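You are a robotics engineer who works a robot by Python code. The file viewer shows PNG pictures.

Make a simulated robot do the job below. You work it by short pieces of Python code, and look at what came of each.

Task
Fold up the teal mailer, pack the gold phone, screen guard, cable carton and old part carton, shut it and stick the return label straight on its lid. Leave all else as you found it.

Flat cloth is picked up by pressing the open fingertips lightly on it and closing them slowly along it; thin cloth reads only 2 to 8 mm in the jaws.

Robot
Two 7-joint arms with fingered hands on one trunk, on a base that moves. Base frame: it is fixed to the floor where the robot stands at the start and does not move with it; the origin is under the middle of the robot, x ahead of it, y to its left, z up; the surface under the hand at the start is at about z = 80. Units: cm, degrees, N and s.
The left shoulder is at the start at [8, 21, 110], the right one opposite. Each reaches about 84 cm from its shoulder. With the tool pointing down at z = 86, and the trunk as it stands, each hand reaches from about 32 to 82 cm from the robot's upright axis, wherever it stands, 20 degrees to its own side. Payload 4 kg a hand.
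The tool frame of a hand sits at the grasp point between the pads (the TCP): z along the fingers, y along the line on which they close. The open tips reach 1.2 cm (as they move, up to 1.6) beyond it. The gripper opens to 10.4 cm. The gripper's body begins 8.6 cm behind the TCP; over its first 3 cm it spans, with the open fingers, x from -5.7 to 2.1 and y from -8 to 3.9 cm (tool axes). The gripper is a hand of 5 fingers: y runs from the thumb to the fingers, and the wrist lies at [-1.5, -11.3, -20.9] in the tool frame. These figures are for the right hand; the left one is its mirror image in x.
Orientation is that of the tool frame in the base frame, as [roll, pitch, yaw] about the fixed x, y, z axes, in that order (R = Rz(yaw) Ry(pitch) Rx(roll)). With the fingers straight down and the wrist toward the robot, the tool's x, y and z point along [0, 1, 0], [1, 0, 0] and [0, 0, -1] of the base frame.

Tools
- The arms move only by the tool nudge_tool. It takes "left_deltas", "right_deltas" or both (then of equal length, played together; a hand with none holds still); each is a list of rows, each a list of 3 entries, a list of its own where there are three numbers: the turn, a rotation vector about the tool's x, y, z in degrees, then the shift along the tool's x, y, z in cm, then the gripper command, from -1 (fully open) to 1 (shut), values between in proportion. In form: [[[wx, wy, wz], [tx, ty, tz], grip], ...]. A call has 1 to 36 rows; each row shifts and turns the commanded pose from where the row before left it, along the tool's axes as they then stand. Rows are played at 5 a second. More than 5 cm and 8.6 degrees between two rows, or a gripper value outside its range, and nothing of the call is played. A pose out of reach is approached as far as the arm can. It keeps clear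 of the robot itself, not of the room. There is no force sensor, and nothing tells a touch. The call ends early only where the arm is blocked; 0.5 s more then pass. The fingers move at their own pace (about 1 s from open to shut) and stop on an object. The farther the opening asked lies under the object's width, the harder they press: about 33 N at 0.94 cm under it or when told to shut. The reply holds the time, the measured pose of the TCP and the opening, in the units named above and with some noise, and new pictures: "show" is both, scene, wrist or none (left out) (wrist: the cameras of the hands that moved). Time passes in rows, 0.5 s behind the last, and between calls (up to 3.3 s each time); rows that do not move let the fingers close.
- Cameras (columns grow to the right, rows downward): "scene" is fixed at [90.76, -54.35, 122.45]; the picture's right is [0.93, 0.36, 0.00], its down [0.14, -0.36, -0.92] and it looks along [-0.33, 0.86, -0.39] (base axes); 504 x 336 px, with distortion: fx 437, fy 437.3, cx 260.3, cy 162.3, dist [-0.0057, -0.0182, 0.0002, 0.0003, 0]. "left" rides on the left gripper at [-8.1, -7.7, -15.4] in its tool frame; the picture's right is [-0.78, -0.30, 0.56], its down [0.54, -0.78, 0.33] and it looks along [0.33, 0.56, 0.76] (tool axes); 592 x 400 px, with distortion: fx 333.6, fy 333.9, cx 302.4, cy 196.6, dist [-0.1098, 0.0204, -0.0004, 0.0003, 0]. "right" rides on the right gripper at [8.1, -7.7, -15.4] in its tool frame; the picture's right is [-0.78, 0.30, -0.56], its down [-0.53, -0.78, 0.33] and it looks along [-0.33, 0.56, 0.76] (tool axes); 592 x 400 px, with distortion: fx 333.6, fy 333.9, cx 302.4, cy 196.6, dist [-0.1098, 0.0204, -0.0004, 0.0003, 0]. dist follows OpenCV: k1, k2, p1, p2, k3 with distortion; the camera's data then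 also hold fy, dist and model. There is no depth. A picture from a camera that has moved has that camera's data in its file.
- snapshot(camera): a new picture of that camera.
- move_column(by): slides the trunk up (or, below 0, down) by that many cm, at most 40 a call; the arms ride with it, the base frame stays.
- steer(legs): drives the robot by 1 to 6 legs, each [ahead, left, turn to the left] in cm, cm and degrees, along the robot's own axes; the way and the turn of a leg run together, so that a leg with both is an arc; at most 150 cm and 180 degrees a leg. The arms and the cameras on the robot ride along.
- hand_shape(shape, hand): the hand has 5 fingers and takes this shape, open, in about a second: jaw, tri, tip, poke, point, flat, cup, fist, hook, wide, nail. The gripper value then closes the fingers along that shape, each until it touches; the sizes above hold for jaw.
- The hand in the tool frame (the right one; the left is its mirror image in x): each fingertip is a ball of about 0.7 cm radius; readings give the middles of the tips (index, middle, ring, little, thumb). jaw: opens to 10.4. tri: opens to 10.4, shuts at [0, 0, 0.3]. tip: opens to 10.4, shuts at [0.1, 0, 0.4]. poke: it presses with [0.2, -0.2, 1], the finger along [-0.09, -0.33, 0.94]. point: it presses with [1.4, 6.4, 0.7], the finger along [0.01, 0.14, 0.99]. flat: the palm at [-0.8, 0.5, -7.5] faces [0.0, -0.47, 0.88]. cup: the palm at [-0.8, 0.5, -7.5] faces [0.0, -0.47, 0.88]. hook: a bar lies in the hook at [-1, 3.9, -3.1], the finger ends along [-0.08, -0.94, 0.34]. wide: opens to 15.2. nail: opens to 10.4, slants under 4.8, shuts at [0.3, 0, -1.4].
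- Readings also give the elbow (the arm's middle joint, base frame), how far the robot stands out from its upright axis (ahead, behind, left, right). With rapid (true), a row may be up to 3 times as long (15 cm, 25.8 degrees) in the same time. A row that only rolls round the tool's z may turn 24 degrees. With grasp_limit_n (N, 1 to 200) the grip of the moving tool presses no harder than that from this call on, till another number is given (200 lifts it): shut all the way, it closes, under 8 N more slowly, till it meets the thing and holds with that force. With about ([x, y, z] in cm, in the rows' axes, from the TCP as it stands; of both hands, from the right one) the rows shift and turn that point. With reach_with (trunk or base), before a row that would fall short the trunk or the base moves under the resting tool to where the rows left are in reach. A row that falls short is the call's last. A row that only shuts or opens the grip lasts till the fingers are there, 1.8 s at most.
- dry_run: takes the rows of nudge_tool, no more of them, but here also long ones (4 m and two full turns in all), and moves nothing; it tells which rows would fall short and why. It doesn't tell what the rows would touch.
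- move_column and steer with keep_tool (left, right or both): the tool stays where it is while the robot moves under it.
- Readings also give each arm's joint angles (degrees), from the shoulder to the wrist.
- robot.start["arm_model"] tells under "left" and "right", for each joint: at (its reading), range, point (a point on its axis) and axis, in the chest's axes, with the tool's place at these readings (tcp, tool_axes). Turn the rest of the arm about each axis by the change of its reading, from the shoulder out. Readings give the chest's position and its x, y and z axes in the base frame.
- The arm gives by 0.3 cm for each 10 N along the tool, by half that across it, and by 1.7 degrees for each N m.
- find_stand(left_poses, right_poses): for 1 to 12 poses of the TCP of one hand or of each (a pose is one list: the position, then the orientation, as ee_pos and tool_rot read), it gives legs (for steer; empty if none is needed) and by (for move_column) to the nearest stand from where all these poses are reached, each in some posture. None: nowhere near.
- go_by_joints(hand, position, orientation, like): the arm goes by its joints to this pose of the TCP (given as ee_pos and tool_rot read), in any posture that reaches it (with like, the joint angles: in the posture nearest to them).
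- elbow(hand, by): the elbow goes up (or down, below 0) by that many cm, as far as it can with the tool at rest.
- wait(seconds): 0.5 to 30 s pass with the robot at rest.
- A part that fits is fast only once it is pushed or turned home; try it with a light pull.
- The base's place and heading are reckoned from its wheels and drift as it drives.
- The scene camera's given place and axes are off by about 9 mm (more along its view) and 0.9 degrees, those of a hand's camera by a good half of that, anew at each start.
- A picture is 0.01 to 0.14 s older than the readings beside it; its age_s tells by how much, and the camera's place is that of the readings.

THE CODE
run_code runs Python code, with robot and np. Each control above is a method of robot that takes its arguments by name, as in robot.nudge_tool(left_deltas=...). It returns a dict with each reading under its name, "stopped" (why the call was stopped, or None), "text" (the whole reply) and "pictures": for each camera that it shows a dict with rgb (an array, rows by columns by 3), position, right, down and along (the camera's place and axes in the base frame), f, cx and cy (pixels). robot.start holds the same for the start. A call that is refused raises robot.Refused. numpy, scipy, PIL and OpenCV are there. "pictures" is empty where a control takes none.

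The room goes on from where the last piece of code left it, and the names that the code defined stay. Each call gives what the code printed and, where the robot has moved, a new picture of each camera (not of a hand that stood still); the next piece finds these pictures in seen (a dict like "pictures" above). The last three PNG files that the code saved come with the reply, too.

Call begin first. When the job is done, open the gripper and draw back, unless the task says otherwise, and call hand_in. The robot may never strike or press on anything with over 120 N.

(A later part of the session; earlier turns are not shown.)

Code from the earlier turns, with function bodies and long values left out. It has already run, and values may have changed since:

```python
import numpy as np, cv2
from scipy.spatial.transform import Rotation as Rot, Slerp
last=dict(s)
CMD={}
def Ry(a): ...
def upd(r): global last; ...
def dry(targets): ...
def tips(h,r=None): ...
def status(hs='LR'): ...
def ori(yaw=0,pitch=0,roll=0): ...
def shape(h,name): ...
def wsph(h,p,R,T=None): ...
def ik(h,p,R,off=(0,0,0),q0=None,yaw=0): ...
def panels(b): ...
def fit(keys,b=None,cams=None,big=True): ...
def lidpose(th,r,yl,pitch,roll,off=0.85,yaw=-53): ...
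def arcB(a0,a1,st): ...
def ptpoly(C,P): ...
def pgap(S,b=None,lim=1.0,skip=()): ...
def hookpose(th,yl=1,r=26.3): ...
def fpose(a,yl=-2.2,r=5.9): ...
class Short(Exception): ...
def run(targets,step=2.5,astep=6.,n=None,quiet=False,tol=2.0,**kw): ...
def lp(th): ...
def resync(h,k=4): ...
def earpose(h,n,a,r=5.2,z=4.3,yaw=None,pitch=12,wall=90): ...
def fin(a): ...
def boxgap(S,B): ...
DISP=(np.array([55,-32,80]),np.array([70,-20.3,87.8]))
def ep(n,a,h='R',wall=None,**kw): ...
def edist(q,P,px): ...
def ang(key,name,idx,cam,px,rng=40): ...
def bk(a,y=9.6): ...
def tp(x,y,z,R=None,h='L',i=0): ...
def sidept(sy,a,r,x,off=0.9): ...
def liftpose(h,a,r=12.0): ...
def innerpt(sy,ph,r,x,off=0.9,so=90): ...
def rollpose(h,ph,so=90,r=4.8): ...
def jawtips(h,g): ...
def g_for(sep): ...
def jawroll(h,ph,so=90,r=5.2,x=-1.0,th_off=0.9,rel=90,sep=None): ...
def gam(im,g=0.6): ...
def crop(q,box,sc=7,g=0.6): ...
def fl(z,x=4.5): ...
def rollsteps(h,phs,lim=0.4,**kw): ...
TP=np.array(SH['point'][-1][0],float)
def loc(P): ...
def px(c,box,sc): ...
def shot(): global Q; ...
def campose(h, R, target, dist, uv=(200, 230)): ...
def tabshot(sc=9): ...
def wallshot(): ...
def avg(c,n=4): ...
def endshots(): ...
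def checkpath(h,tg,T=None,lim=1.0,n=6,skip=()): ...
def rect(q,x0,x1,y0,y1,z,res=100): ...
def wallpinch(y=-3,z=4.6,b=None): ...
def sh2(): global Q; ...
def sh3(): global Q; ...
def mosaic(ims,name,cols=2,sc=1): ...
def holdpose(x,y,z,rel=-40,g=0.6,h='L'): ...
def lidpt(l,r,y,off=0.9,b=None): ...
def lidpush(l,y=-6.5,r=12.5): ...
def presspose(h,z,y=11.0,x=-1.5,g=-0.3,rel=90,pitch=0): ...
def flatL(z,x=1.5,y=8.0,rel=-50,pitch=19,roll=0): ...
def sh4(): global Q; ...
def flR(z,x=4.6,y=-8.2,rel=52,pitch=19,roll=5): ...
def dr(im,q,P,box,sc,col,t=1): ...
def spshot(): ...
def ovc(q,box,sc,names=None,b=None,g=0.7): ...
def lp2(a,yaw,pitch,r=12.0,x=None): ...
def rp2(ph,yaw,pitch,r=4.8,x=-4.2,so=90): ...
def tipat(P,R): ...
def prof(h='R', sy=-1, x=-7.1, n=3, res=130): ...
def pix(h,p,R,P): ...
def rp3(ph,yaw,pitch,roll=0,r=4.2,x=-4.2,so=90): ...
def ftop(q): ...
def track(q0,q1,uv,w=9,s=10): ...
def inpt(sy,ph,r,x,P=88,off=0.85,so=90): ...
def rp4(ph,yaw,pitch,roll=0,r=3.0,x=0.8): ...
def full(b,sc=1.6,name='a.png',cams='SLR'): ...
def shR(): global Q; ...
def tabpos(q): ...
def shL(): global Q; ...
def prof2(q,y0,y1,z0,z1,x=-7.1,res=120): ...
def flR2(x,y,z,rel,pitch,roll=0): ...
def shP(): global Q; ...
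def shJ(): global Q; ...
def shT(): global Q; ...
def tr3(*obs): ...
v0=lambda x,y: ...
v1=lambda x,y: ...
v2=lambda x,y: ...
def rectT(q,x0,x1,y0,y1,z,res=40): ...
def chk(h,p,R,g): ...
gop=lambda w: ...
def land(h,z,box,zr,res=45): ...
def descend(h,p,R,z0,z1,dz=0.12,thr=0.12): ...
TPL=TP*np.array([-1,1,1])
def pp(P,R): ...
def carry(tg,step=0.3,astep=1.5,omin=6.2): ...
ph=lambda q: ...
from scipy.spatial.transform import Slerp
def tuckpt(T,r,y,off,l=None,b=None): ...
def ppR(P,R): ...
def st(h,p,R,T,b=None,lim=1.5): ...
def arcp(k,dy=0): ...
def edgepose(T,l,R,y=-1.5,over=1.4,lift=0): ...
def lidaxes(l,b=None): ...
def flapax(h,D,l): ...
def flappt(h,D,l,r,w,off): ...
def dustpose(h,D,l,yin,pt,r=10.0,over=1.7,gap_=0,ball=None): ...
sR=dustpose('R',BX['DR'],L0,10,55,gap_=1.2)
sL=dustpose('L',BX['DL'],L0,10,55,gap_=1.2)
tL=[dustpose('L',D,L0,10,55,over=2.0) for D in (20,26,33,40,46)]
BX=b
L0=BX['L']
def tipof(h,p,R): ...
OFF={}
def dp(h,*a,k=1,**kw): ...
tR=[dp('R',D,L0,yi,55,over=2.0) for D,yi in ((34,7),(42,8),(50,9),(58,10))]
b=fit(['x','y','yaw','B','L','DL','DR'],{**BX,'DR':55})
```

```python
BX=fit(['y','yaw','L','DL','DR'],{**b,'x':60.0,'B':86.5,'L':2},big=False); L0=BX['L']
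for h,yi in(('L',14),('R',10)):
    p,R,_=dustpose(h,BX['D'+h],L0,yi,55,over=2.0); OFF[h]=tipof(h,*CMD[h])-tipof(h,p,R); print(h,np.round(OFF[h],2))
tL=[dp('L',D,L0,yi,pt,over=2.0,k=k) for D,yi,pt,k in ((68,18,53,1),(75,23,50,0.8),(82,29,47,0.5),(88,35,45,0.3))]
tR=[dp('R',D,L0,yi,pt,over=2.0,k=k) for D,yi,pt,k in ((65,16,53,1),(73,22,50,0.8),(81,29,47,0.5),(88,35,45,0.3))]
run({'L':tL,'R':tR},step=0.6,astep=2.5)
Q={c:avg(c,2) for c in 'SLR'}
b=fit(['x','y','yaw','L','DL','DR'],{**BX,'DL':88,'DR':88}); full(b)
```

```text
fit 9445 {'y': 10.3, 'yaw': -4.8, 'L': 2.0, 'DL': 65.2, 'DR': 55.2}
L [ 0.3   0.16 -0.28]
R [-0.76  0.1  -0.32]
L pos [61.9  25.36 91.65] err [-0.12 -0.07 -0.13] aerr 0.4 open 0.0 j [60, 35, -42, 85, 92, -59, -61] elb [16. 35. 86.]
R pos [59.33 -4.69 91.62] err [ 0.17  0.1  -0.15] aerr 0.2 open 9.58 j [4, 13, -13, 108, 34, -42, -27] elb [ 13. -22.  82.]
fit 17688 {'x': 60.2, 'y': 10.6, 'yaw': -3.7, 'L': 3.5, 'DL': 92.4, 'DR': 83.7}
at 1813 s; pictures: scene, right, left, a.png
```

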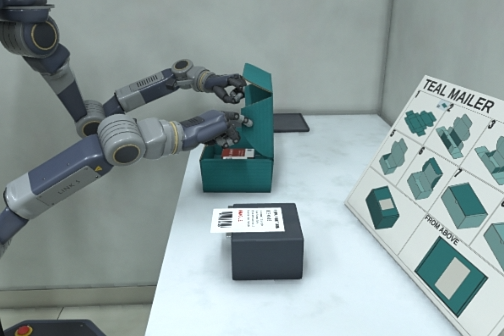

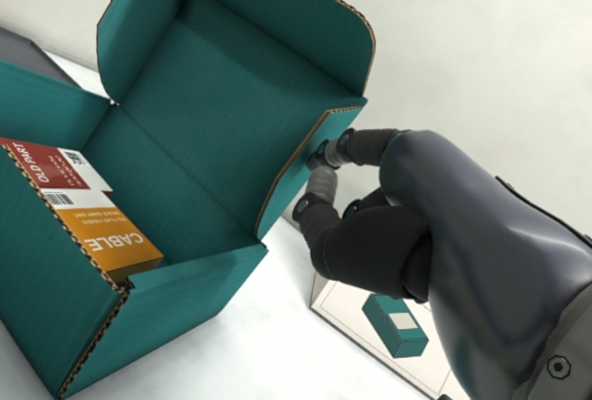

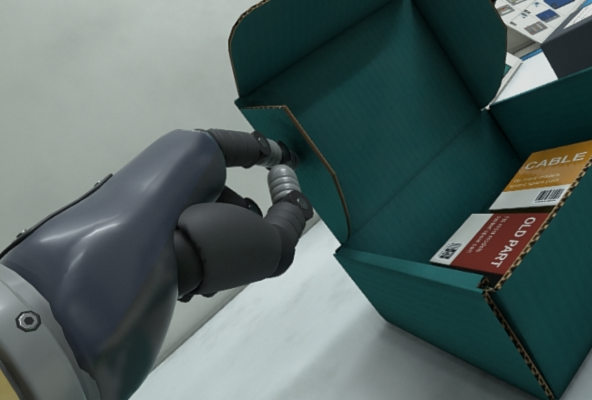

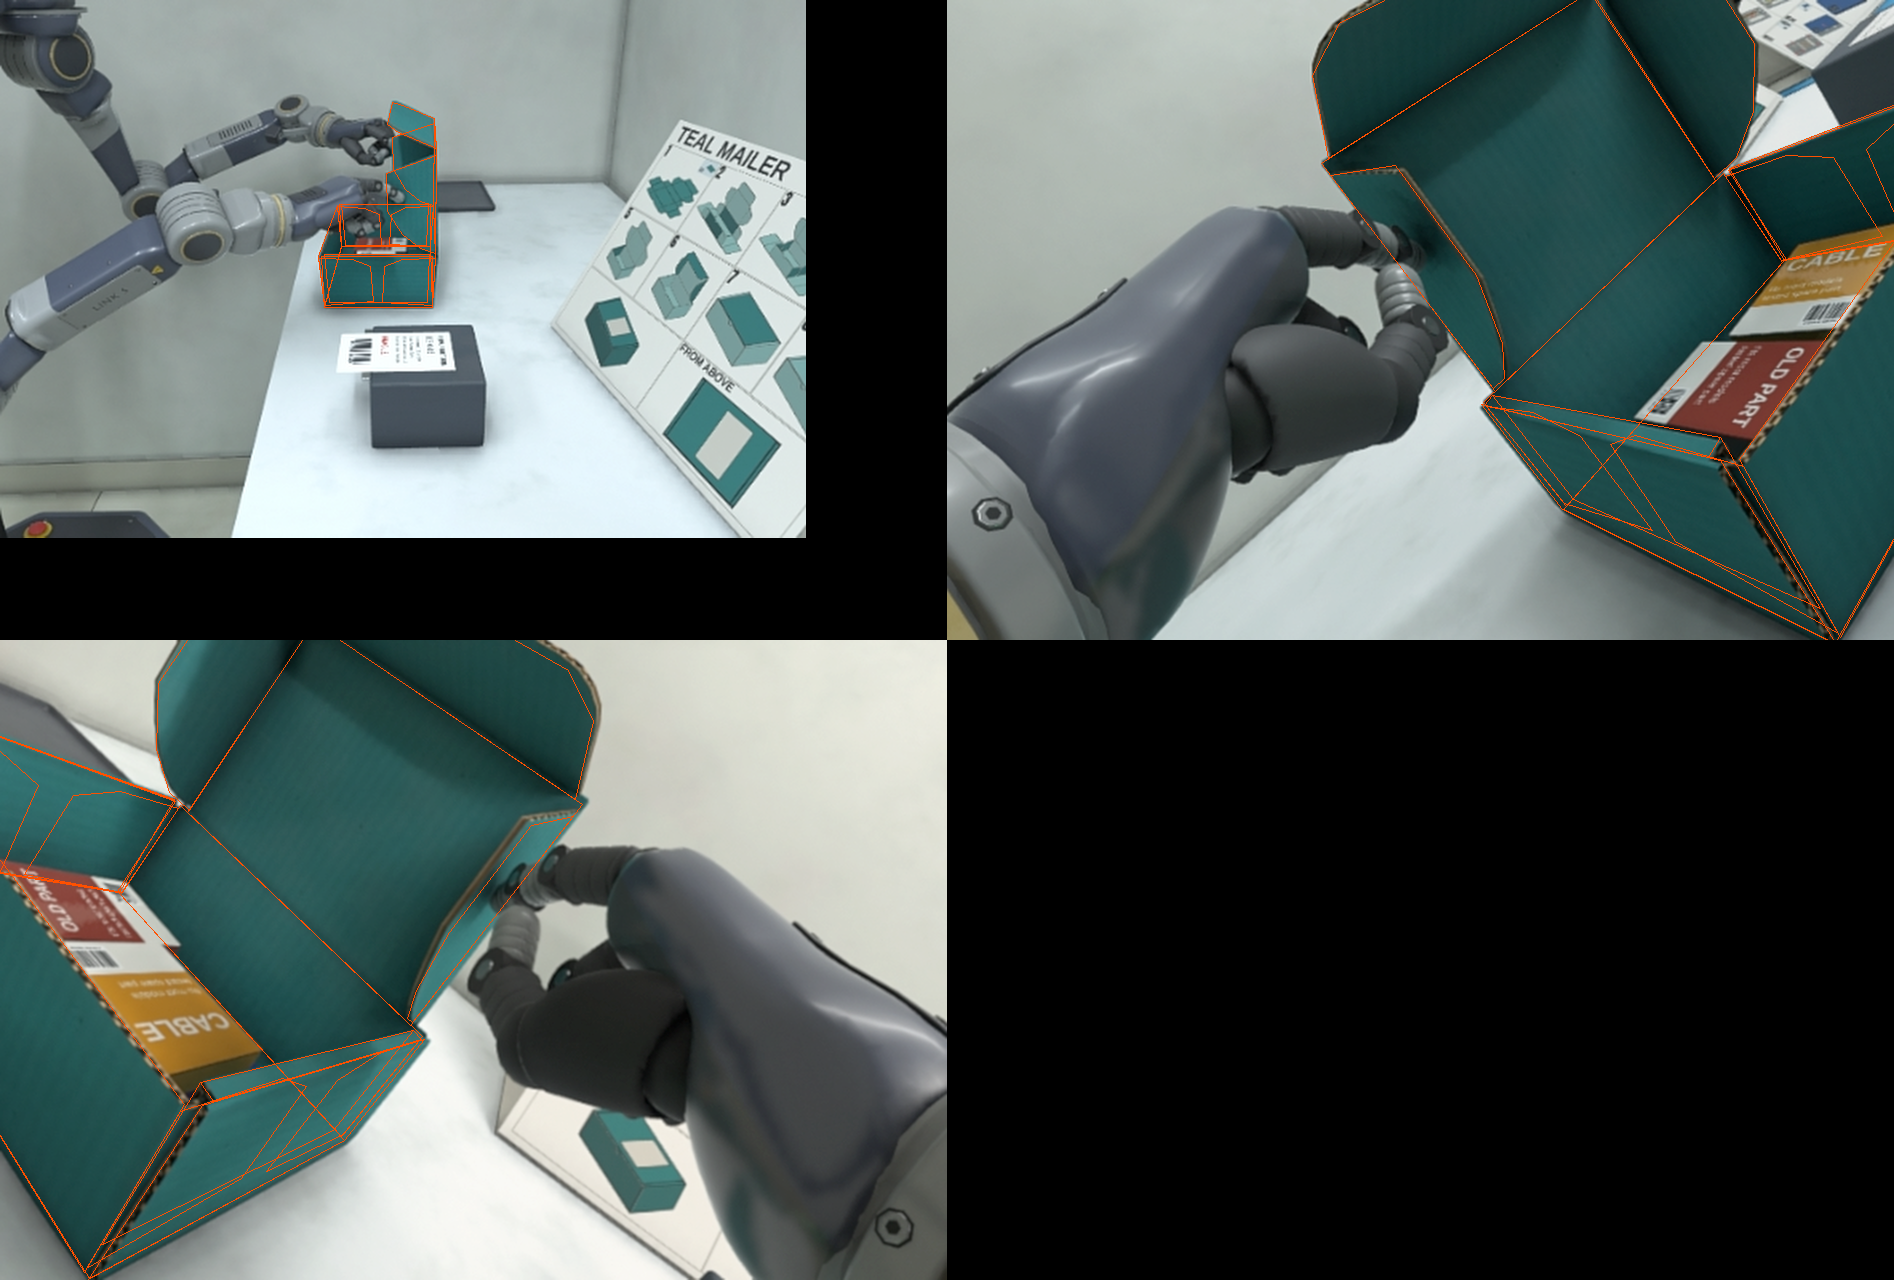

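```python
BX=b; L0=BX['L']; RW={}
for h in 'LR':
    er,ew,eo=flapax(h,BX['D'+h],L0); v=tipof(h,*CMD[h])-flappt(h,BX['D'+h],L0,0,0,0); RW[h]=(v@er,v@ew,v@eo); print(h,np.round(RW[h],2))
def hold(h,D,l,yi,pt):
    s=1 if h=='L' else -1; R=ori(BX['yaw']-s*yi,pt); r,w,o=RW[h]
    return (flappt(h,D,l,r,w,o)-R@(TPL if h=='L' else TP)[0],R,None)
st1=[(96,L0,36,45),(96,10,37,42),(96,17,38,39),(96,24,40,36),(96,29,41,33)]
run({h:[hold(h,*s) for s in st1] for h in 'LR'},step=0.5,astep=2.5)
Q={c:avg(c,2) for c in 'SLR'}
b=fit(['x','y','yaw','L','DL','DR'],{**BX,'DL':96,'DR':96,'L':29}); full(b)
```

```text
L [8.87 4.24 0.91]
R [8.85 5.14 0.8 ]
L pos [58.11 26.09 90.  ] err [-0.2  -0.11 -0.1 ] aerr 0.1 open 9.6 j [65, 40, -47, 88, 87, -69, -54] elb [16. 38. 88.]
R pos [55.62 -4.29 89.52] err [ 0.09  0.06 -0.19] aerr 0.1 open 9.58 j [6, 15, -14, 111, 35, -60, -26] elb [ 15. -22.  82.]
fit 15684 {'x': 60.2, 'y': 10.5, 'yaw': -3.5, 'L': 2.7, 'DL': 114.5, 'DR': 105.1}
at 1816 s; pictures: scene, right, left, a.png
```

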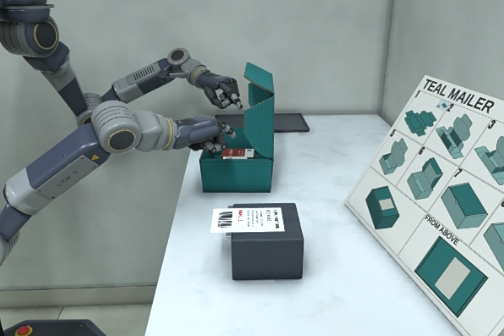

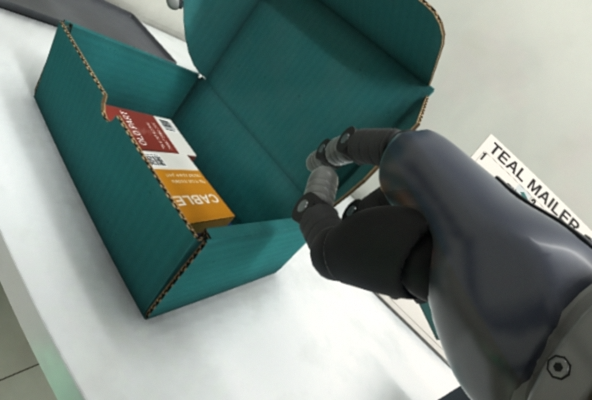

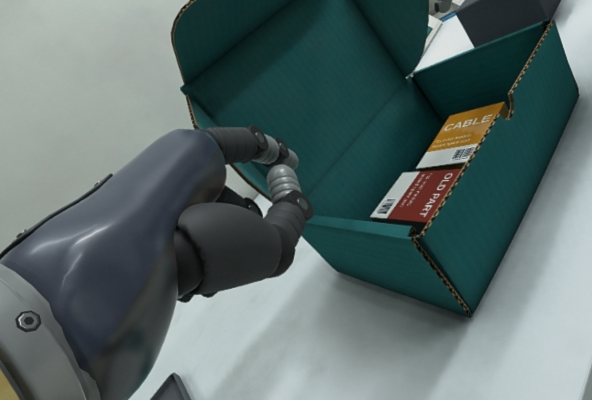

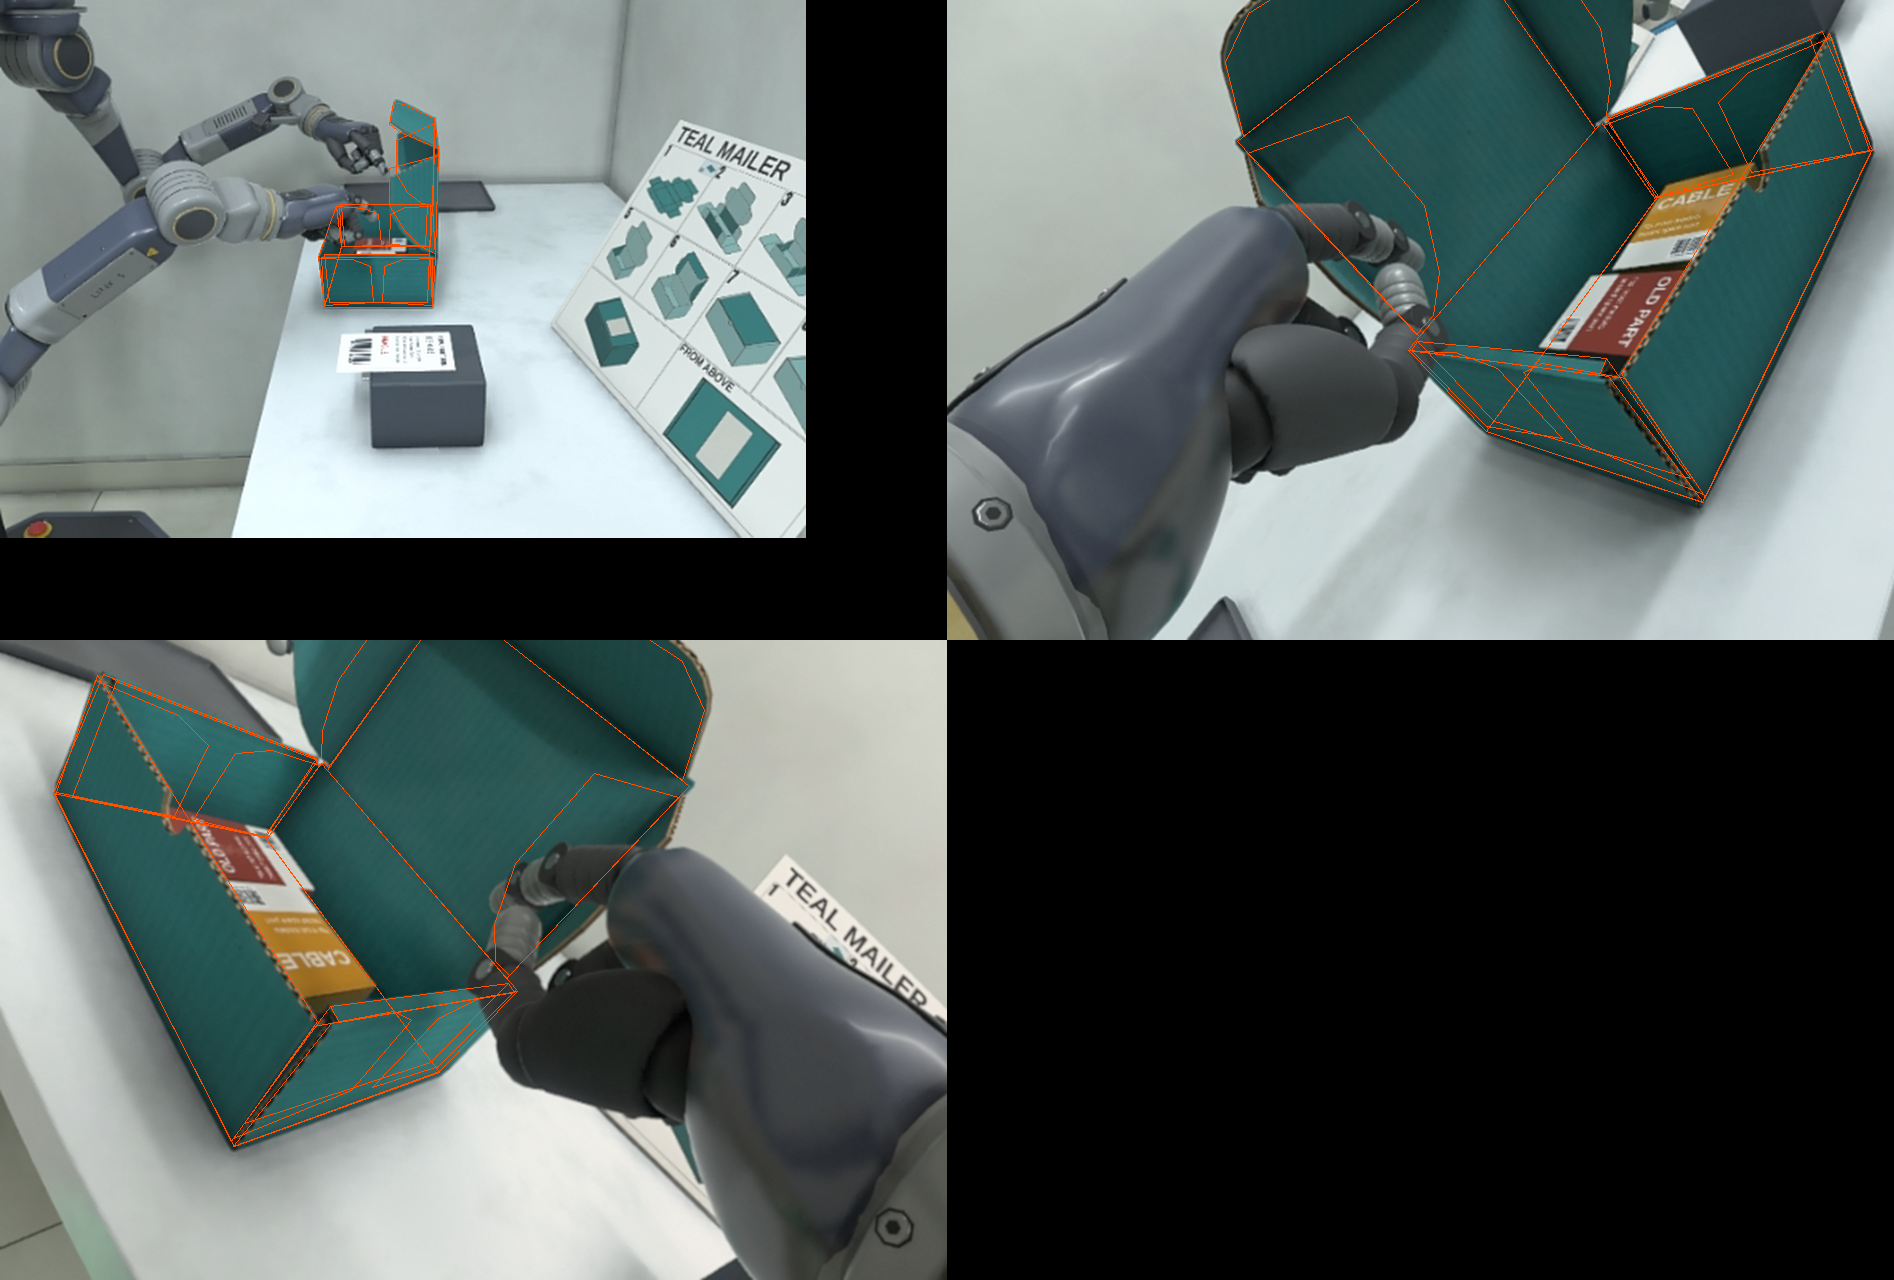

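```python
run({h:[(CMD[h][0]+[-3,s*1.5,1],CMD[h][1],None),(CMD[h][0]+[-5,s*7,5],CMD[h][1],None)] for h,s in(('L',1),('R',-1))},step=1.5,quiet=True)
Q={c:avg(c,2) for c in 'SLR'}
BX=fit(['x','y','yaw','L','T','DL','DR'],{**b,'DL':68,'DR':68,'L':3}); full(BX)
def corner(h,D,l,r=10.6,w=4.5,c=2.2,gf=0,gt=0,tw=0):
    s=1 if h=='L' else -1; er,ey_,ei=lidaxes(l)
    Fp=lidpt(l,r,s*(10.35-c),-(0.87+gf)); Tp=flappt(h,D,l,r,w,0.87+gt)
    ty=Fp-Tp; sep=np.linalg.norm(ty); ty/=sep; tx=er*(-s); tz=np.cross(tx,ty); R=np.stack([tx,ty,tz],1)
    R=R@Ry(tw*s)
    g=g_for(sep); T=jawtips(h,g); return (Tp-R@T[4],R,g)
for D,l in((68,3),(96,3),(96,30),(96,60)):
    for h in 'LR':
        for tw in (0,20):
            p,R,g=corner(h,D,l,tw=tw); T=jawtips(h,g); S=wsph(h,p,R,T)
            print(h,D,l,tw,np.round(p,1),'z',np.round(R[:,2],2),round(g,2),st(h,p,R,T,{**BX,'L':l,'D'+h:D},lim=1.0),'disp %.1f'%boxgap(S,DISP)[0],'xmax %.1f'%(S[:,0]+S[:,3]).max())
```

```text
fit 8834 {'x': 60.3, 'y': 10.5, 'yaw': -4.0, 'L': 3.2, 'T': 64.8, 'DL': 67.9, 'DR': 66.1}
L 68 3 0 [67.8 20.7 98.1] z [-0.75 -0.66  0.01] 0.01 ({'L': (-0.1, 'ix5'), 'DL': (0.0, 'th5')}, (7.14, [27, 73, -37, 12, 120, -102, -8]), 'minz 92.0') disp 38.4 xmax 80.7
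L 68 3 20 [67.8 20.7 98.2] z [-0.71 -0.62 -0.34] 0.01 ({'L': (-0.3, 'ix5'), 'DL': (0.0, 'th5')}, (5.82, [26, 80, -41, 12, 111, -101, -22]), 'minz 93.8') disp 39.0 xmax 80.2
R 68 3 0 [66.3 -0.7 98.1] z [-0.65  0.76  0.01] 0.01 ({'L': (-0.1, 'ix5'), 'DR': (0.0, 'th5')}, (1.89, [1, 71, 15, 12, 73, -93, -7]), 'minz 92.0') disp 4.3 xmax 76.0
R 68 3 20 [66.3 -0.7 98.2] z [-0.62  0.71 -0.34] 0.01 ({'L': (-0.3, 'ix5'), 'DR': (0.0, 'th5')}, (0.83, [1, 77, 8, 12, 65, -93, -14]), 'minz 93.8') disp 11.1 xmax 75.7
L 96 3 0 [67.3 19.7 98.2] z [-0.49 -0.87  0.  ] 0.13 ({'L': (-0.1, 'ix5'), 'DL': (0.0, 'th5')}, (2.18, [26, 71, -30, 12, 117, -96, -8]), 'minz 92.1') disp 38.4 xmax 75.4
L 96 3 20 [67.3 19.7 98.3] z [-0.47 -0.82 -0.34] 0.13 ({'L': (-0.2, 'ix5'), 'DL': (0.0, 'th5')}, (1.01, [26, 78, -35, 12, 108, -96, -17]), 'minz 93.8') disp 38.9 xmax 75.5
R 96 3 0 [66.   0.3 98.2] z [-0.37  0.93  0.  ] 0.13 ({'L': (-0.1, 'ix5'), 'DR': (0.0, 'th5')}, (0.0, [-2, 53, 11, 43, 80, -80, 6]), 'minz 92.1') disp 4.3 xmax 73.9
R 96 3 20 [66.   0.4 98.3] z [-0.35  0.87 -0.34] 0.13 ({'L': (-0.2, 'ix5'), 'DR': (0.0, 'th5')}, (0.0, [-1, 57, 4, 50, 66, -82, 9]), 'minz 93.8') disp 11.3 xmax 73.9
L 96 30 0 [62.7 20.  96.3] z [-0.45 -0.87 -0.19] 0.13 ({'L': (-0.1, 'ix5'), 'DL': (-0.0, 'th5')}, (0.55, [27, 68, -27, 12, 118, -104, -37]), 'minz 89.8') disp 38.6 xmax 71.5
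L 96 30 20 [62.6 20.  96.4] z [-0.27 -0.83 -0.49] 0.13 ({'L': (-0.2, 'ix5'), 'DL': (-0.0, 'th5')}, (0.0, [37, 62, -37, 39, 114, -90, -33]), 'minz 94.2') disp 39.0 xmax 71.0
R 96 30 0 [61.3  0.7 96.3] z [-0.32  0.93 -0.19] 0.13 ({'L': (-0.1, 'ix5'), 'DR': (0.0, 'th5')}, (0.0, [-3, 44, 9, 55, 87, -80, -19]), 'minz 89.8') disp 2.0 xmax 69.7
R 96 30 20 [61.3  0.7 96.4] z [-0.15  0.86 -0.49] 0.13 ({'L': (-0.2, 'ix5'), 'DR': (0.0, 'th5')}, (0.0, [0, 41, 1, 72, 73, -74, -12]), 'minz 94.2') disp 8.4 xmax 69.1
L 96 60 0 [59.2 20.3 92. ] z [-0.3  -0.88 -0.36] 0.13 ({'L': (-0.1, 'ix5'), 'DL': (-0.0, 'th5'), 'SL': (1.0, 'th4'), 'PL': (0.9, 'th5'), 'IL': (0.9, 'th5')}, (0.11, [28, 63, -25, 12, 118, -111, -70]), 'minz 85.5') disp 38.5 xmax 67.5
L 96 60 20 [59.1 20.3 92. ] z [ 0.   -0.85 -0.53] 0.13 ({'L': (-0.2, 'ix5'), 'DL': (-0.0, 'th5'), 'PL': (0.9, 'th5'), 'IL': (0.9, 'th5')}, (0.0, [43, 49, -35, 50, 118, -90, -64]), 'minz 88.9') disp 38.5 xmax 66.0
R 96 60 0 [57.8  0.9 92. ] z [-0.17  0.92 -0.36] 0.13 ({'L': (-0.1, 'ix5'), 'DR': (0.0, 'th5'), 'SR': (1.0, 'th4'), 'PR': (1.0, 'th5'), 'IR': (1.0, 'th5')}, (0.0, [-3, 37, 8, 58, 94, -84, -53]), 'minz 85.5') disp -2.3 xmax 65.7
R 96 60 20 [57.7  0.9 92. ] z [ 0.12  0.84 -0.53] 0.13 ({'L': (-0.2, 'ix5'), 'DR': (0.0, 'th5'), 'PR': (1.0, 'th5'), 'IR': (1.0, 'th5')}, (0.0, [1, 27, -1, 80, 85, -67, -50]), 'minz 88.9') disp 3.0 xmax 64.0
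at 1819 s; pictures: scene, right, left, a.png
```

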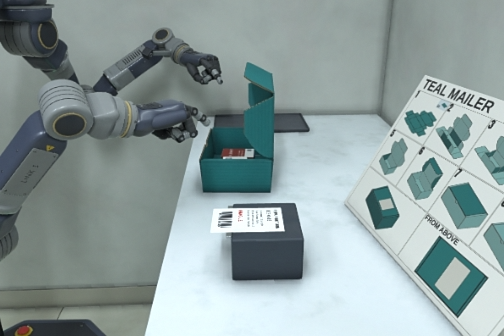

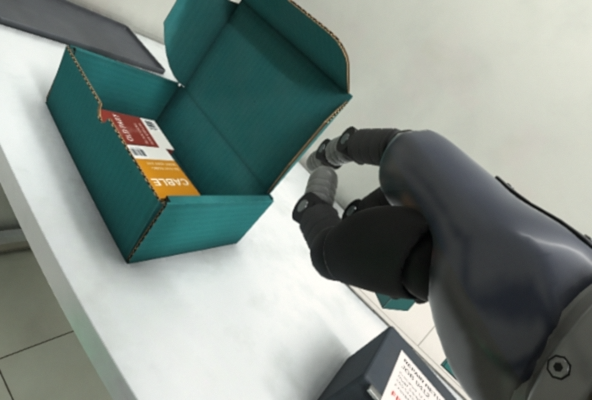

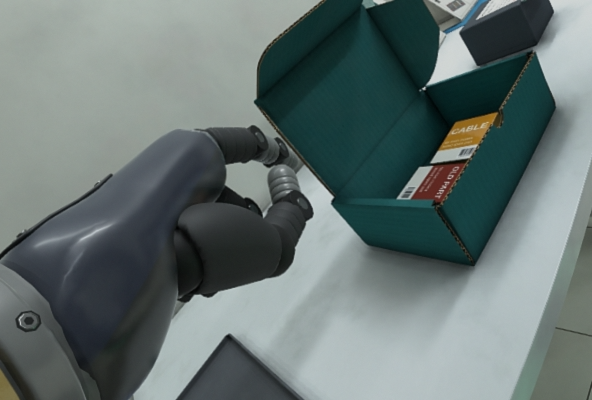

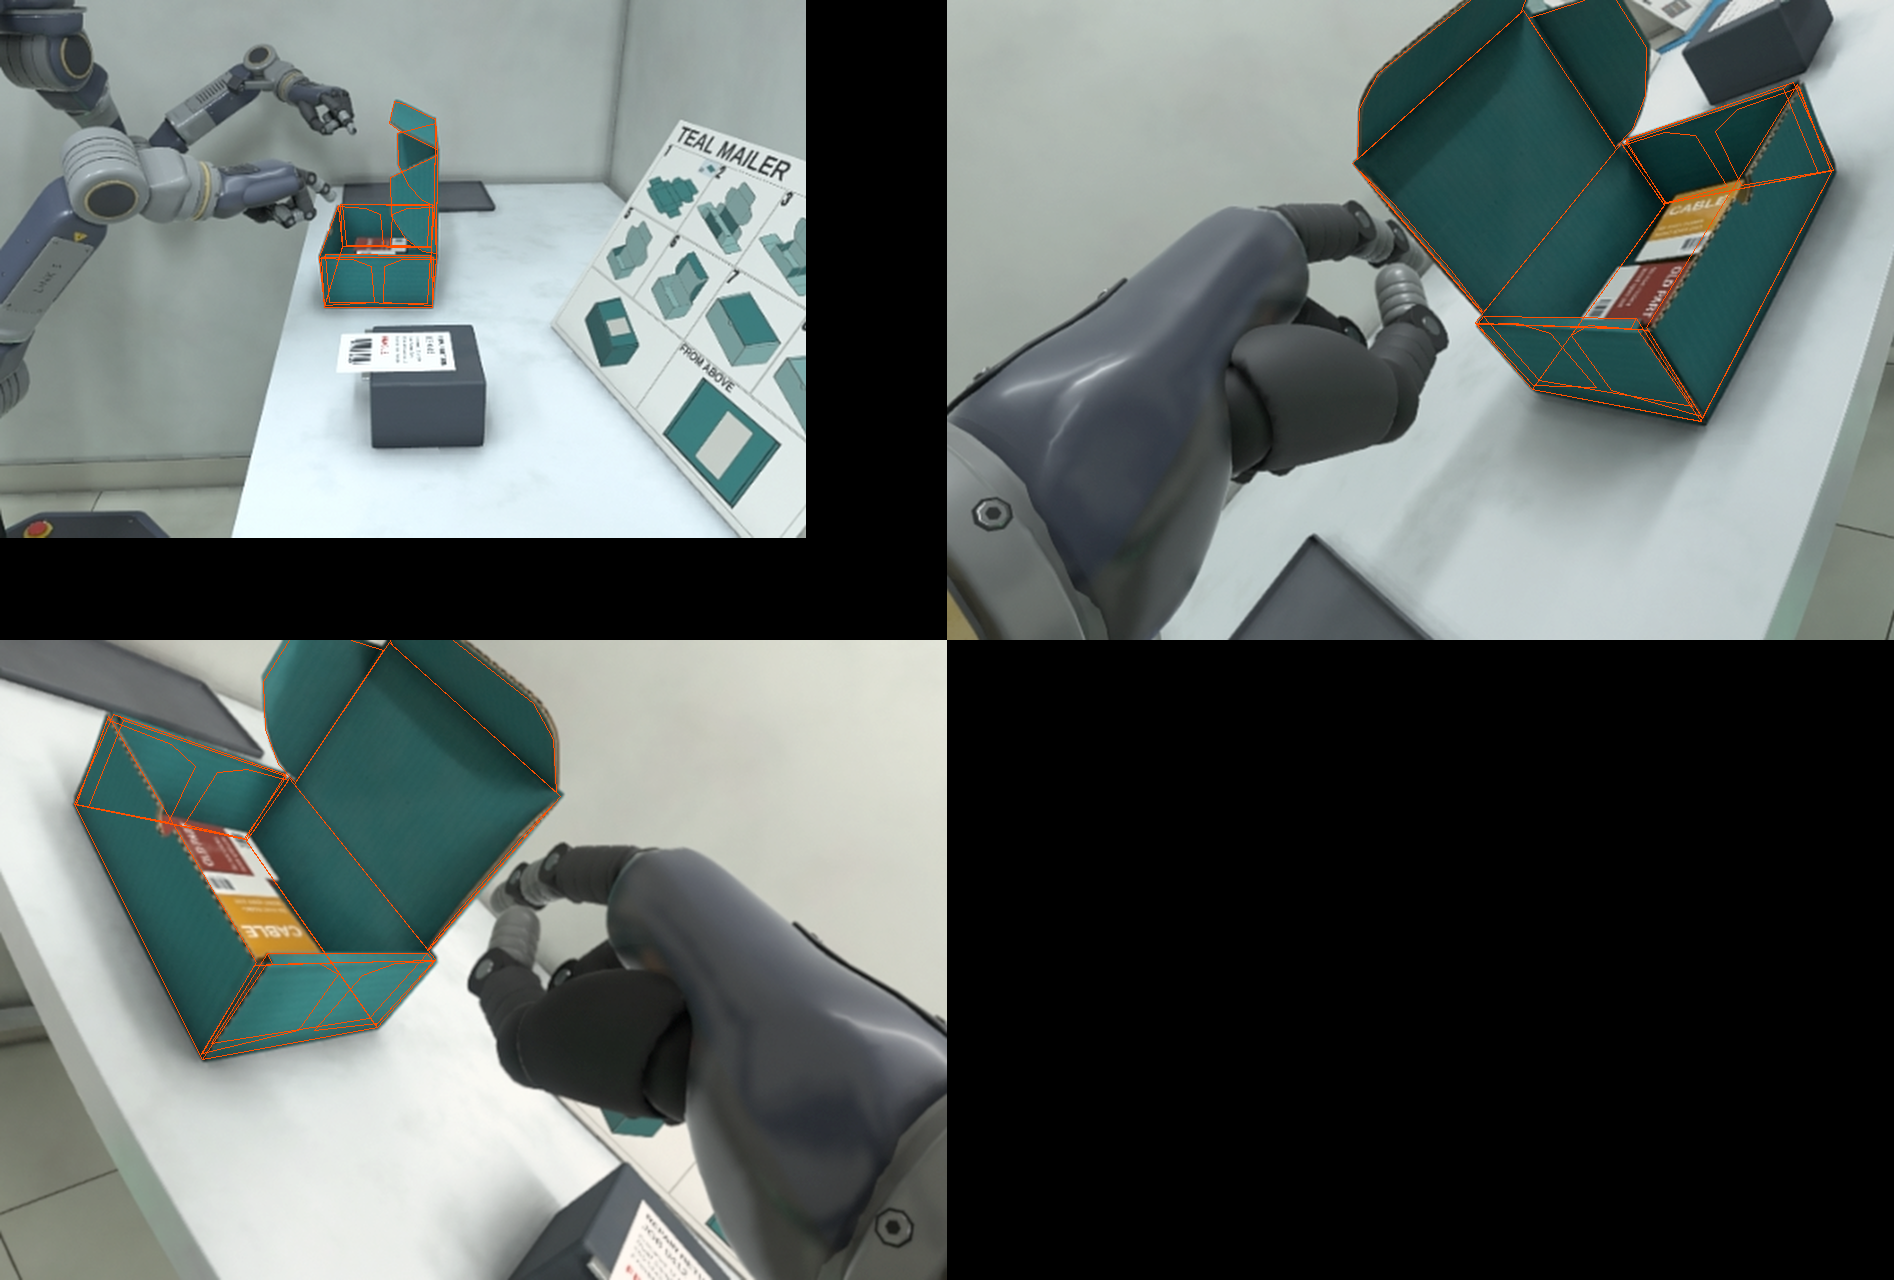

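```python
print({k:v for k,v in last.items() if 'out' in k or 'base' in k})
shape('L','jaw'); shape('R','jaw')
r=upd(robot.steer(legs=[[6,6,0]],keep_tool='both')); print(r['stopped']); resync('L',3); resync('R',3); status()
Q={c:avg(c,2) for c in 'SLR'}
def fit2(keys,b,big=False): return fit(keys,b,cams='LR',big=big)
bS=fit(['x','y','yaw'],BX,cams='S',big=False); BX=fit2(['x','y','yaw','L'],BX)
for D,l in((96,3),(96,30),(96,60)):
    for h in 'LR':
        for tw in (28,):
            p,R,g=corner(h,D,l,tw=tw,gf=0.25); T=jawtips(h,g); S=wsph(h,p,R,T)
            print(h,D,l,tw,np.round(p,1),round(g,2),st(h,p,R,T,{**BX,'L':l,'D'+h:D},lim=1.0),ik(h,p,R)[2:],'disp %.1f'%boxgap(S,DISP)[0],'xmax %.1f'%(S[:,0]+S[:,3]).max())
```

```text
{"left joints allow a turn about the tool's z of": [130.0, -200.0], "right joints allow a turn about the tool's z of": [100.0, -200.0], 'stands out': [55.6, 26.9, 55.3, 30.3]}
None
L pos [53.2  33.38 95.01] err [-0.  0.  0.] aerr 0.0 open 9.53 j [80, 34, -46, 109, 88, -83, -44] elb [17. 43. 86.]
R pos [ 50.71 -10.9   94.62] err [-0.  0.  0.] aerr 0.0 open 9.95 j [28, 10, 2, 129, 60, -90, -38] elb [ 18. -16.  82.]
fit 540 {'x': 60.4, 'y': 10.4, 'yaw': -4.1}
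fit 7862 {'x': 60.5, 'y': 10.7, 'yaw': -3.9, 'L': 3.3}
L 96 3 28 [67.6 19.9 98.3] 0.09 ({'L': (0.0, 'ix5'), 'DL': (-0.0, 'th5')}, (0.0, [33, 66, -43, 50, 106, -85, 0]), 'minz 94.2') ([38.0, 43.0, 98.0], [67.0, 42.0, 107.0]) disp 39.0 xmax 75.8
R 96 3 28 [66.3  0.6 98.3] 0.09 ({'L': (0.0, 'ix5'), 'DR': (0.0, 'th5')}, (0.0, [7, 50, 1, 68, 65, -92, 13]), 'minz 94.2') ([37.0, -17.0, 91.0], [63.0, -21.0, 107.0]) disp 13.1 xmax 74.3
L 96 30 28 [62.9 20.3 96.4] 0.09 ({'L': (0.0, 'ix5'), 'DL': (0.0, 'th5')}, (0.0, [45, 50, -45, 74, 105, -75, -19]), 'minz 94.3') ([31.0, 44.0, 91.0], [58.0, 43.0, 103.0]) disp 39.1 xmax 70.9
R 96 30 28 [61.6  0.9 96.4] 0.09 ({'L': (0.0, 'ix5'), 'DR': (-0.0, 'th5')}, (0.0, [10, 33, -1, 90, 69, -82, -8]), 'minz 94.3') ([30.0, -17.0, 85.0], [54.0, -21.0, 103.0]) disp 10.6 xmax 69.0
L 96 60 28 [59.3 20.5 92.1] 0.09 ({'L': (0.0, 'ix5'), 'DL': (-0.0, 'th5'), 'PL': (0.9, 'th5'), 'IL': (0.9, 'th5')}, (0.0, [54, 32, -45, 82, 109, -74, -56]), 'minz 88.9') ([24.0, 41.0, 85.0], [52.0, 43.0, 95.0]) disp 38.7 xmax 65.4
R 96 60 28 [58.   1.2 92.1] 0.09 ({'L': (0.0, 'ix5'), 'DR': (0.0, 'th5'), 'PR': (1.0, 'th5'), 'IR': (1.0, 'th5')}, (0.0, [13, 15, -3, 97, 83, -71, -48]), 'minz 88.9') ([21.0, -16.0, 82.0], [48.0, -20.0, 95.0]) disp 5.3 xmax 63.7
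at 1833 s; pictures: scene, right
```

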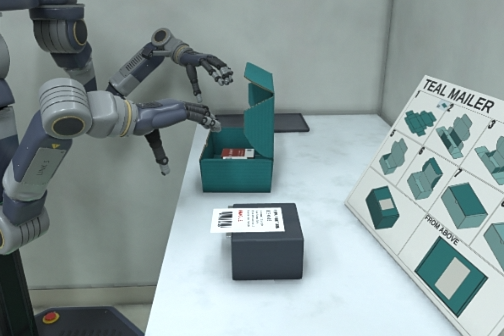

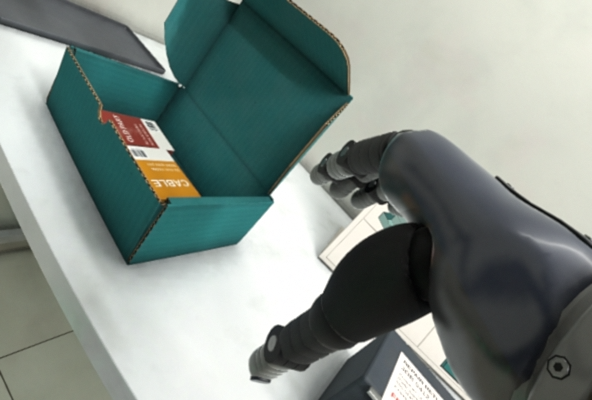

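```python
L0=BX['L']; ey_=lidaxes(L0)[1]
TG={}
for h,s in(('L',1),('R',-1)):
    p,R,g=corner(h,96,L0,tw=28,gf=0.7); p0,R0=CMD[h]
    Rm=Slerp([0,1],Rot.from_matrix([R0,R]))(0.5).as_matrix()
    TG[h]=[(np.array([59,(p+s*ey_*10)[1],98]),Rm,g),(p+s*ey_*8,R,g),(p+s*ey_*4,R,g)]
    checkpath(h,TG[h],jawtips(h,g),lim=1.2)
print(dry(TG)[:300])
run(TG,step=1.5,astep=5)
Q={c:avg(c,2) for c in 'SLR'}; full(BX)
```

```text
{} minz 92.8 disp 48.6 tray 10.8 other 34.3 (0.0, [60, 54, -45, 85, 97, -84, -14], [27.0, 49.0, 93.0], [52.0, 49.0, 110.0])
{} minz 94.2 disp 46.7 tray 14.2 other 34.4 (0.0, [36, 70, -40, 38, 106, -93, -8], [38.0, 45.0, 100.0], [67.0, 50.0, 107.0])
{'L': (1.1, 'ix5'), 'DL': (1.1, 'ix5')} minz 94.2 disp 42.8 tray 14.4 other 32.0 (0.0, [36, 67, -42, 46, 106, -88, -3], [38.0, 44.0, 99.0], [67.0, 46.0, 107.0])
{} minz 92.5 disp 10.4 tray 50.1 other 35.9 (0.0, [21, 38, 1, 99, 61, -99, -6], [32.0, -20.0, 87.0], [49.0, -27.0, 110.0])
{} minz 94.2 disp 10.3 tray 48.2 other 35.7 (0.0, [16, 51, 3, 66, 67, -99, 8], [37.0, -20.0, 91.0], [61.0, -29.0, 107.0])
{'L': (1.1, 'ix5'), 'DR': (1.1, 'ix5')} minz 94.2 disp 10.5 tray 44.4 other 32.2 (0.0, [12, 50, 2, 68, 65, -95, 11], [37.0, -19.0, 91.0], [62.0, -25.0, 107.0])
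every row is in reach
left fingertips at the last pose, as now bent (base frame): [[57.9, 49.2, 98.6], [57.9, 49.9, 97.1], [58.0, 51.1, 95.7], [57.8, 53.5, 95.3], [46.1, 50.1, 98.2]]
right fingertips at the last pose, as now bent (base frame): [[65.4, 28.7, 98.8], [66.1, 28.3, 97.2], [66.9, 27.5, 95
L pos [68.03 23.9  98.35] err [ 0.01 -0.04  0.07] aerr 0.2 open 5.14 j [37, 67, -44, 49, 108, -86, -2] elb [37. 44. 99.]
R pos [66.08 -3.6  98.34] err [-0.09 -0.19  0.06] aerr 0.2 open 5.17 j [12, 49, 3, 70, 66, -95, 11] elb [ 36. -20.  91.]
at 1840 s; pictures: scene, right, left, a.png
```

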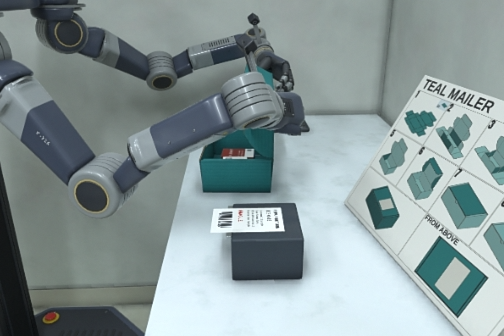

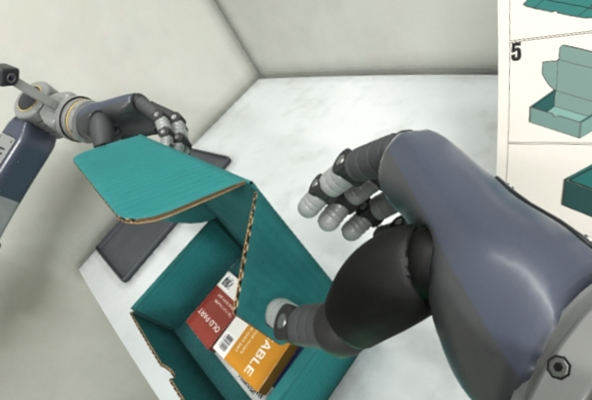

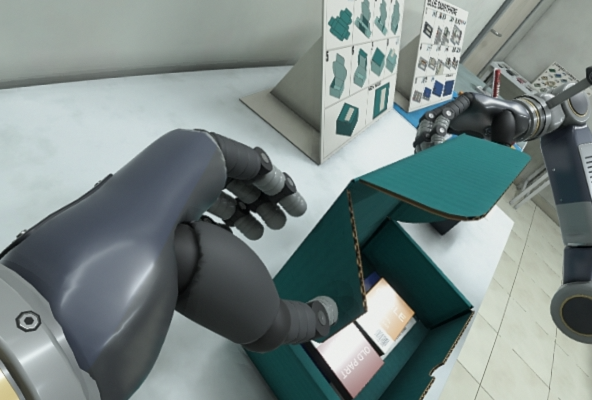

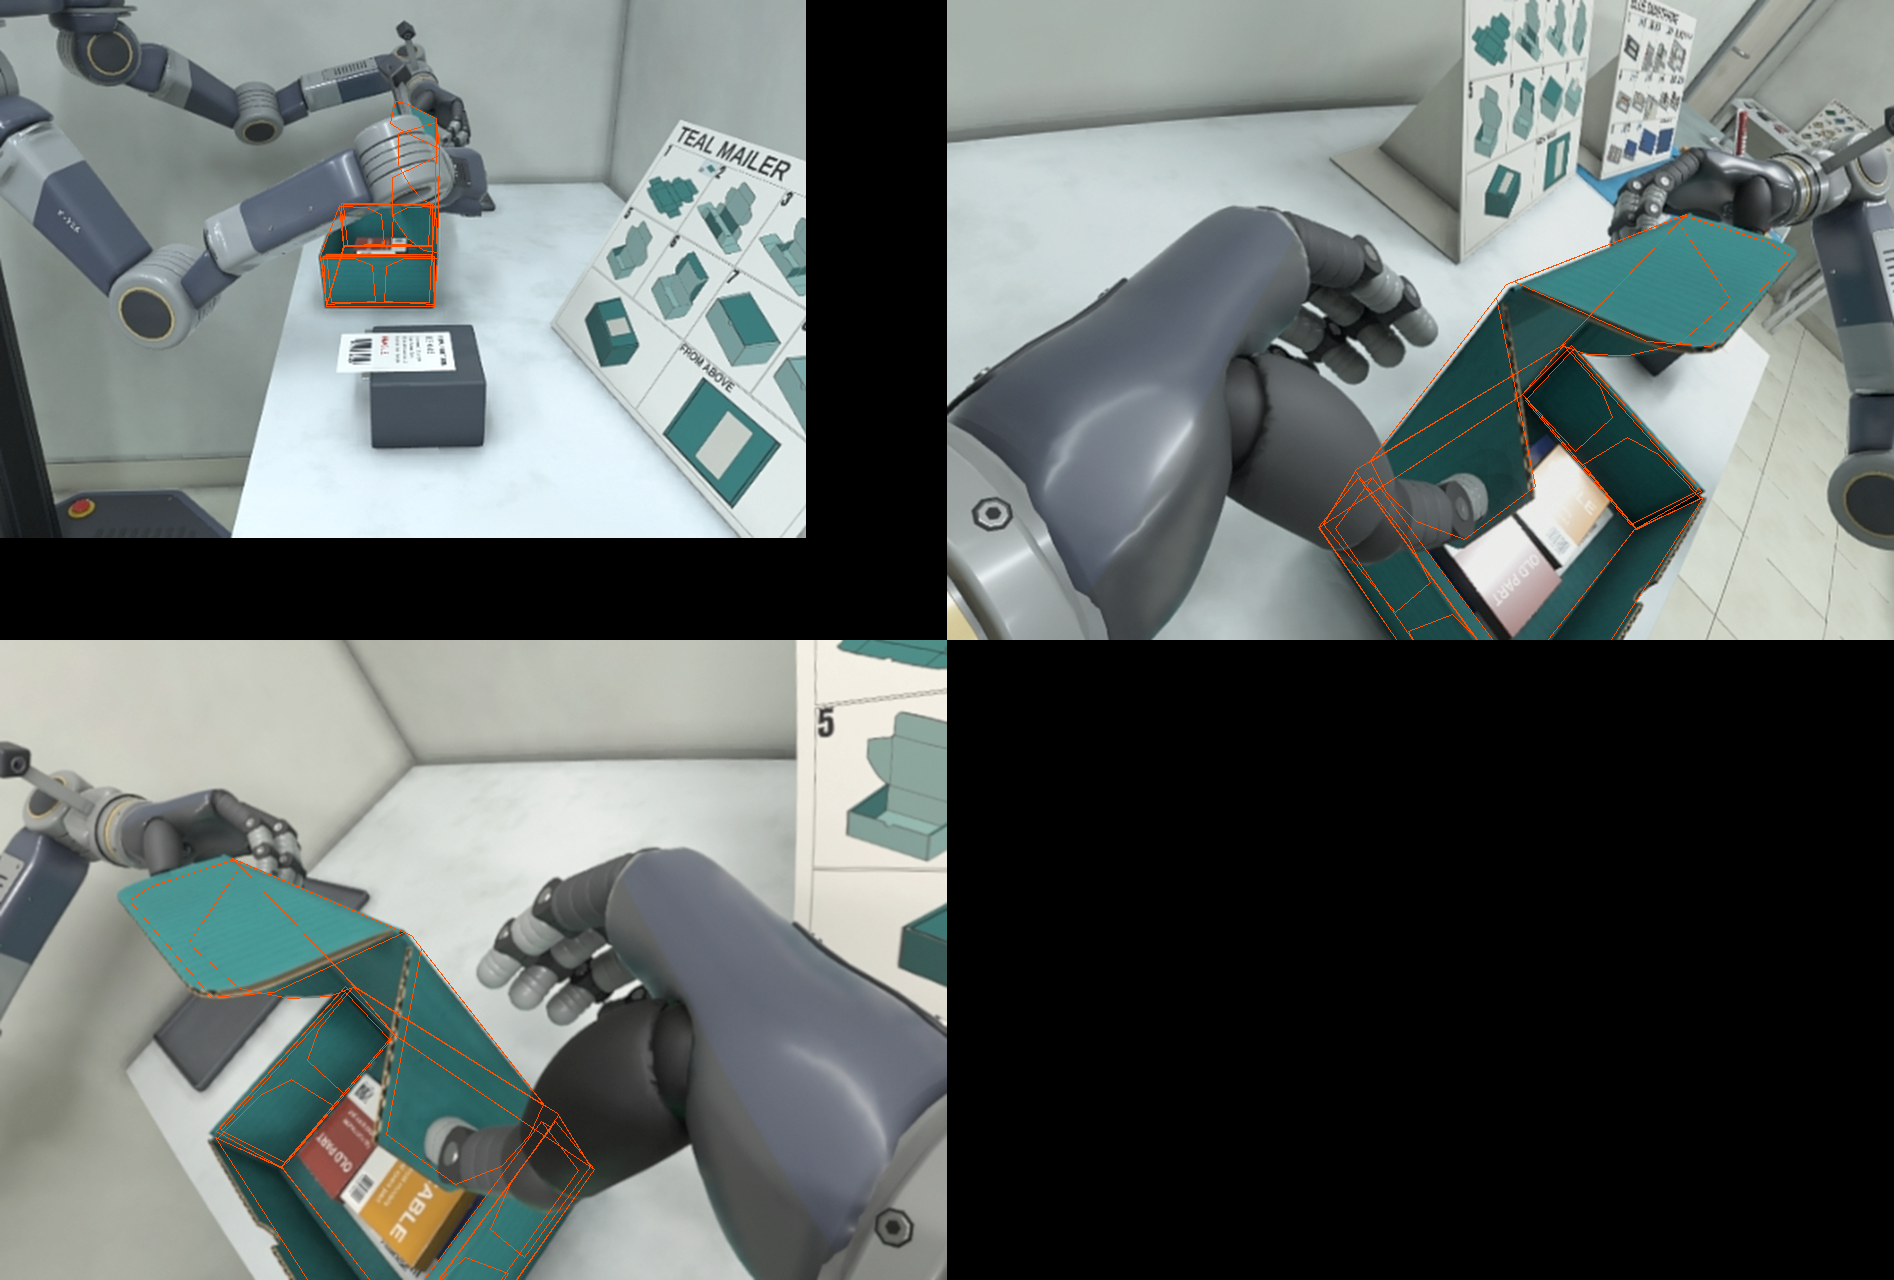

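```python
BX=fit2(['x','y','yaw','L','T','DL','DR'],BX); L0=BX['L']
TG={}
for h,s in(('L',1),('R',-1)):
    p,R,g=corner(h,95,L0,tw=28,gf=0.7)
    TG[h]=[(p+s*ey_*2.5,R,None),(p,R,None)]
run(TG,step=0.5)
Q={c:avg(c,2) for c in 'SLR'}
b=fit2(['x','y','yaw','L','DL','DR'],{**BX,'DL':95,'DR':95}); full(b)
for h in 'LR':
    er,ew,eo=flapax(h,95,L0); v=tips(h)[4]-flappt(h,95,L0,0,0,0); ei=lidaxes(L0)[2]; print(h,np.round([v@er,v@ew,v@eo],2),np.round((tips(h)[:4]-lidpt(L0,0,0,0))@ei,2))
```

```text
fit 10247 {'x': 60.5, 'y': 10.8, 'yaw': -3.2, 'L': 3.7, 'T': 62.0, 'DL': 67.3, 'DR': 67.0}
L pos [67.37 20.27 98.33] err [-0.13  0.07  0.06] aerr 0.3 open 5.16 j [36, 64, -45, 55, 106, -82, 2] elb [36. 44. 98.]
R pos [66.33  0.49 98.4 ] err [-0.07 -0.26  0.13] aerr 0.1 open 5.19 j [8, 49, 1, 70, 65, -92, 12] elb [ 36. -18.  91.]
fit 8370 {'x': 60.7, 'y': 10.8, 'yaw': -3.1, 'L': 3.0, 'DL': 94.6, 'DR': 93.8}
L [10.61  4.65  0.95] [-1.15 -1.57 -2.02 -3.09]
R [10.73  4.54  1.1 ] [-1.36 -1.6  -2.17 -3.08]
at 1842 s; pictures: scene, right, left, a.png
```

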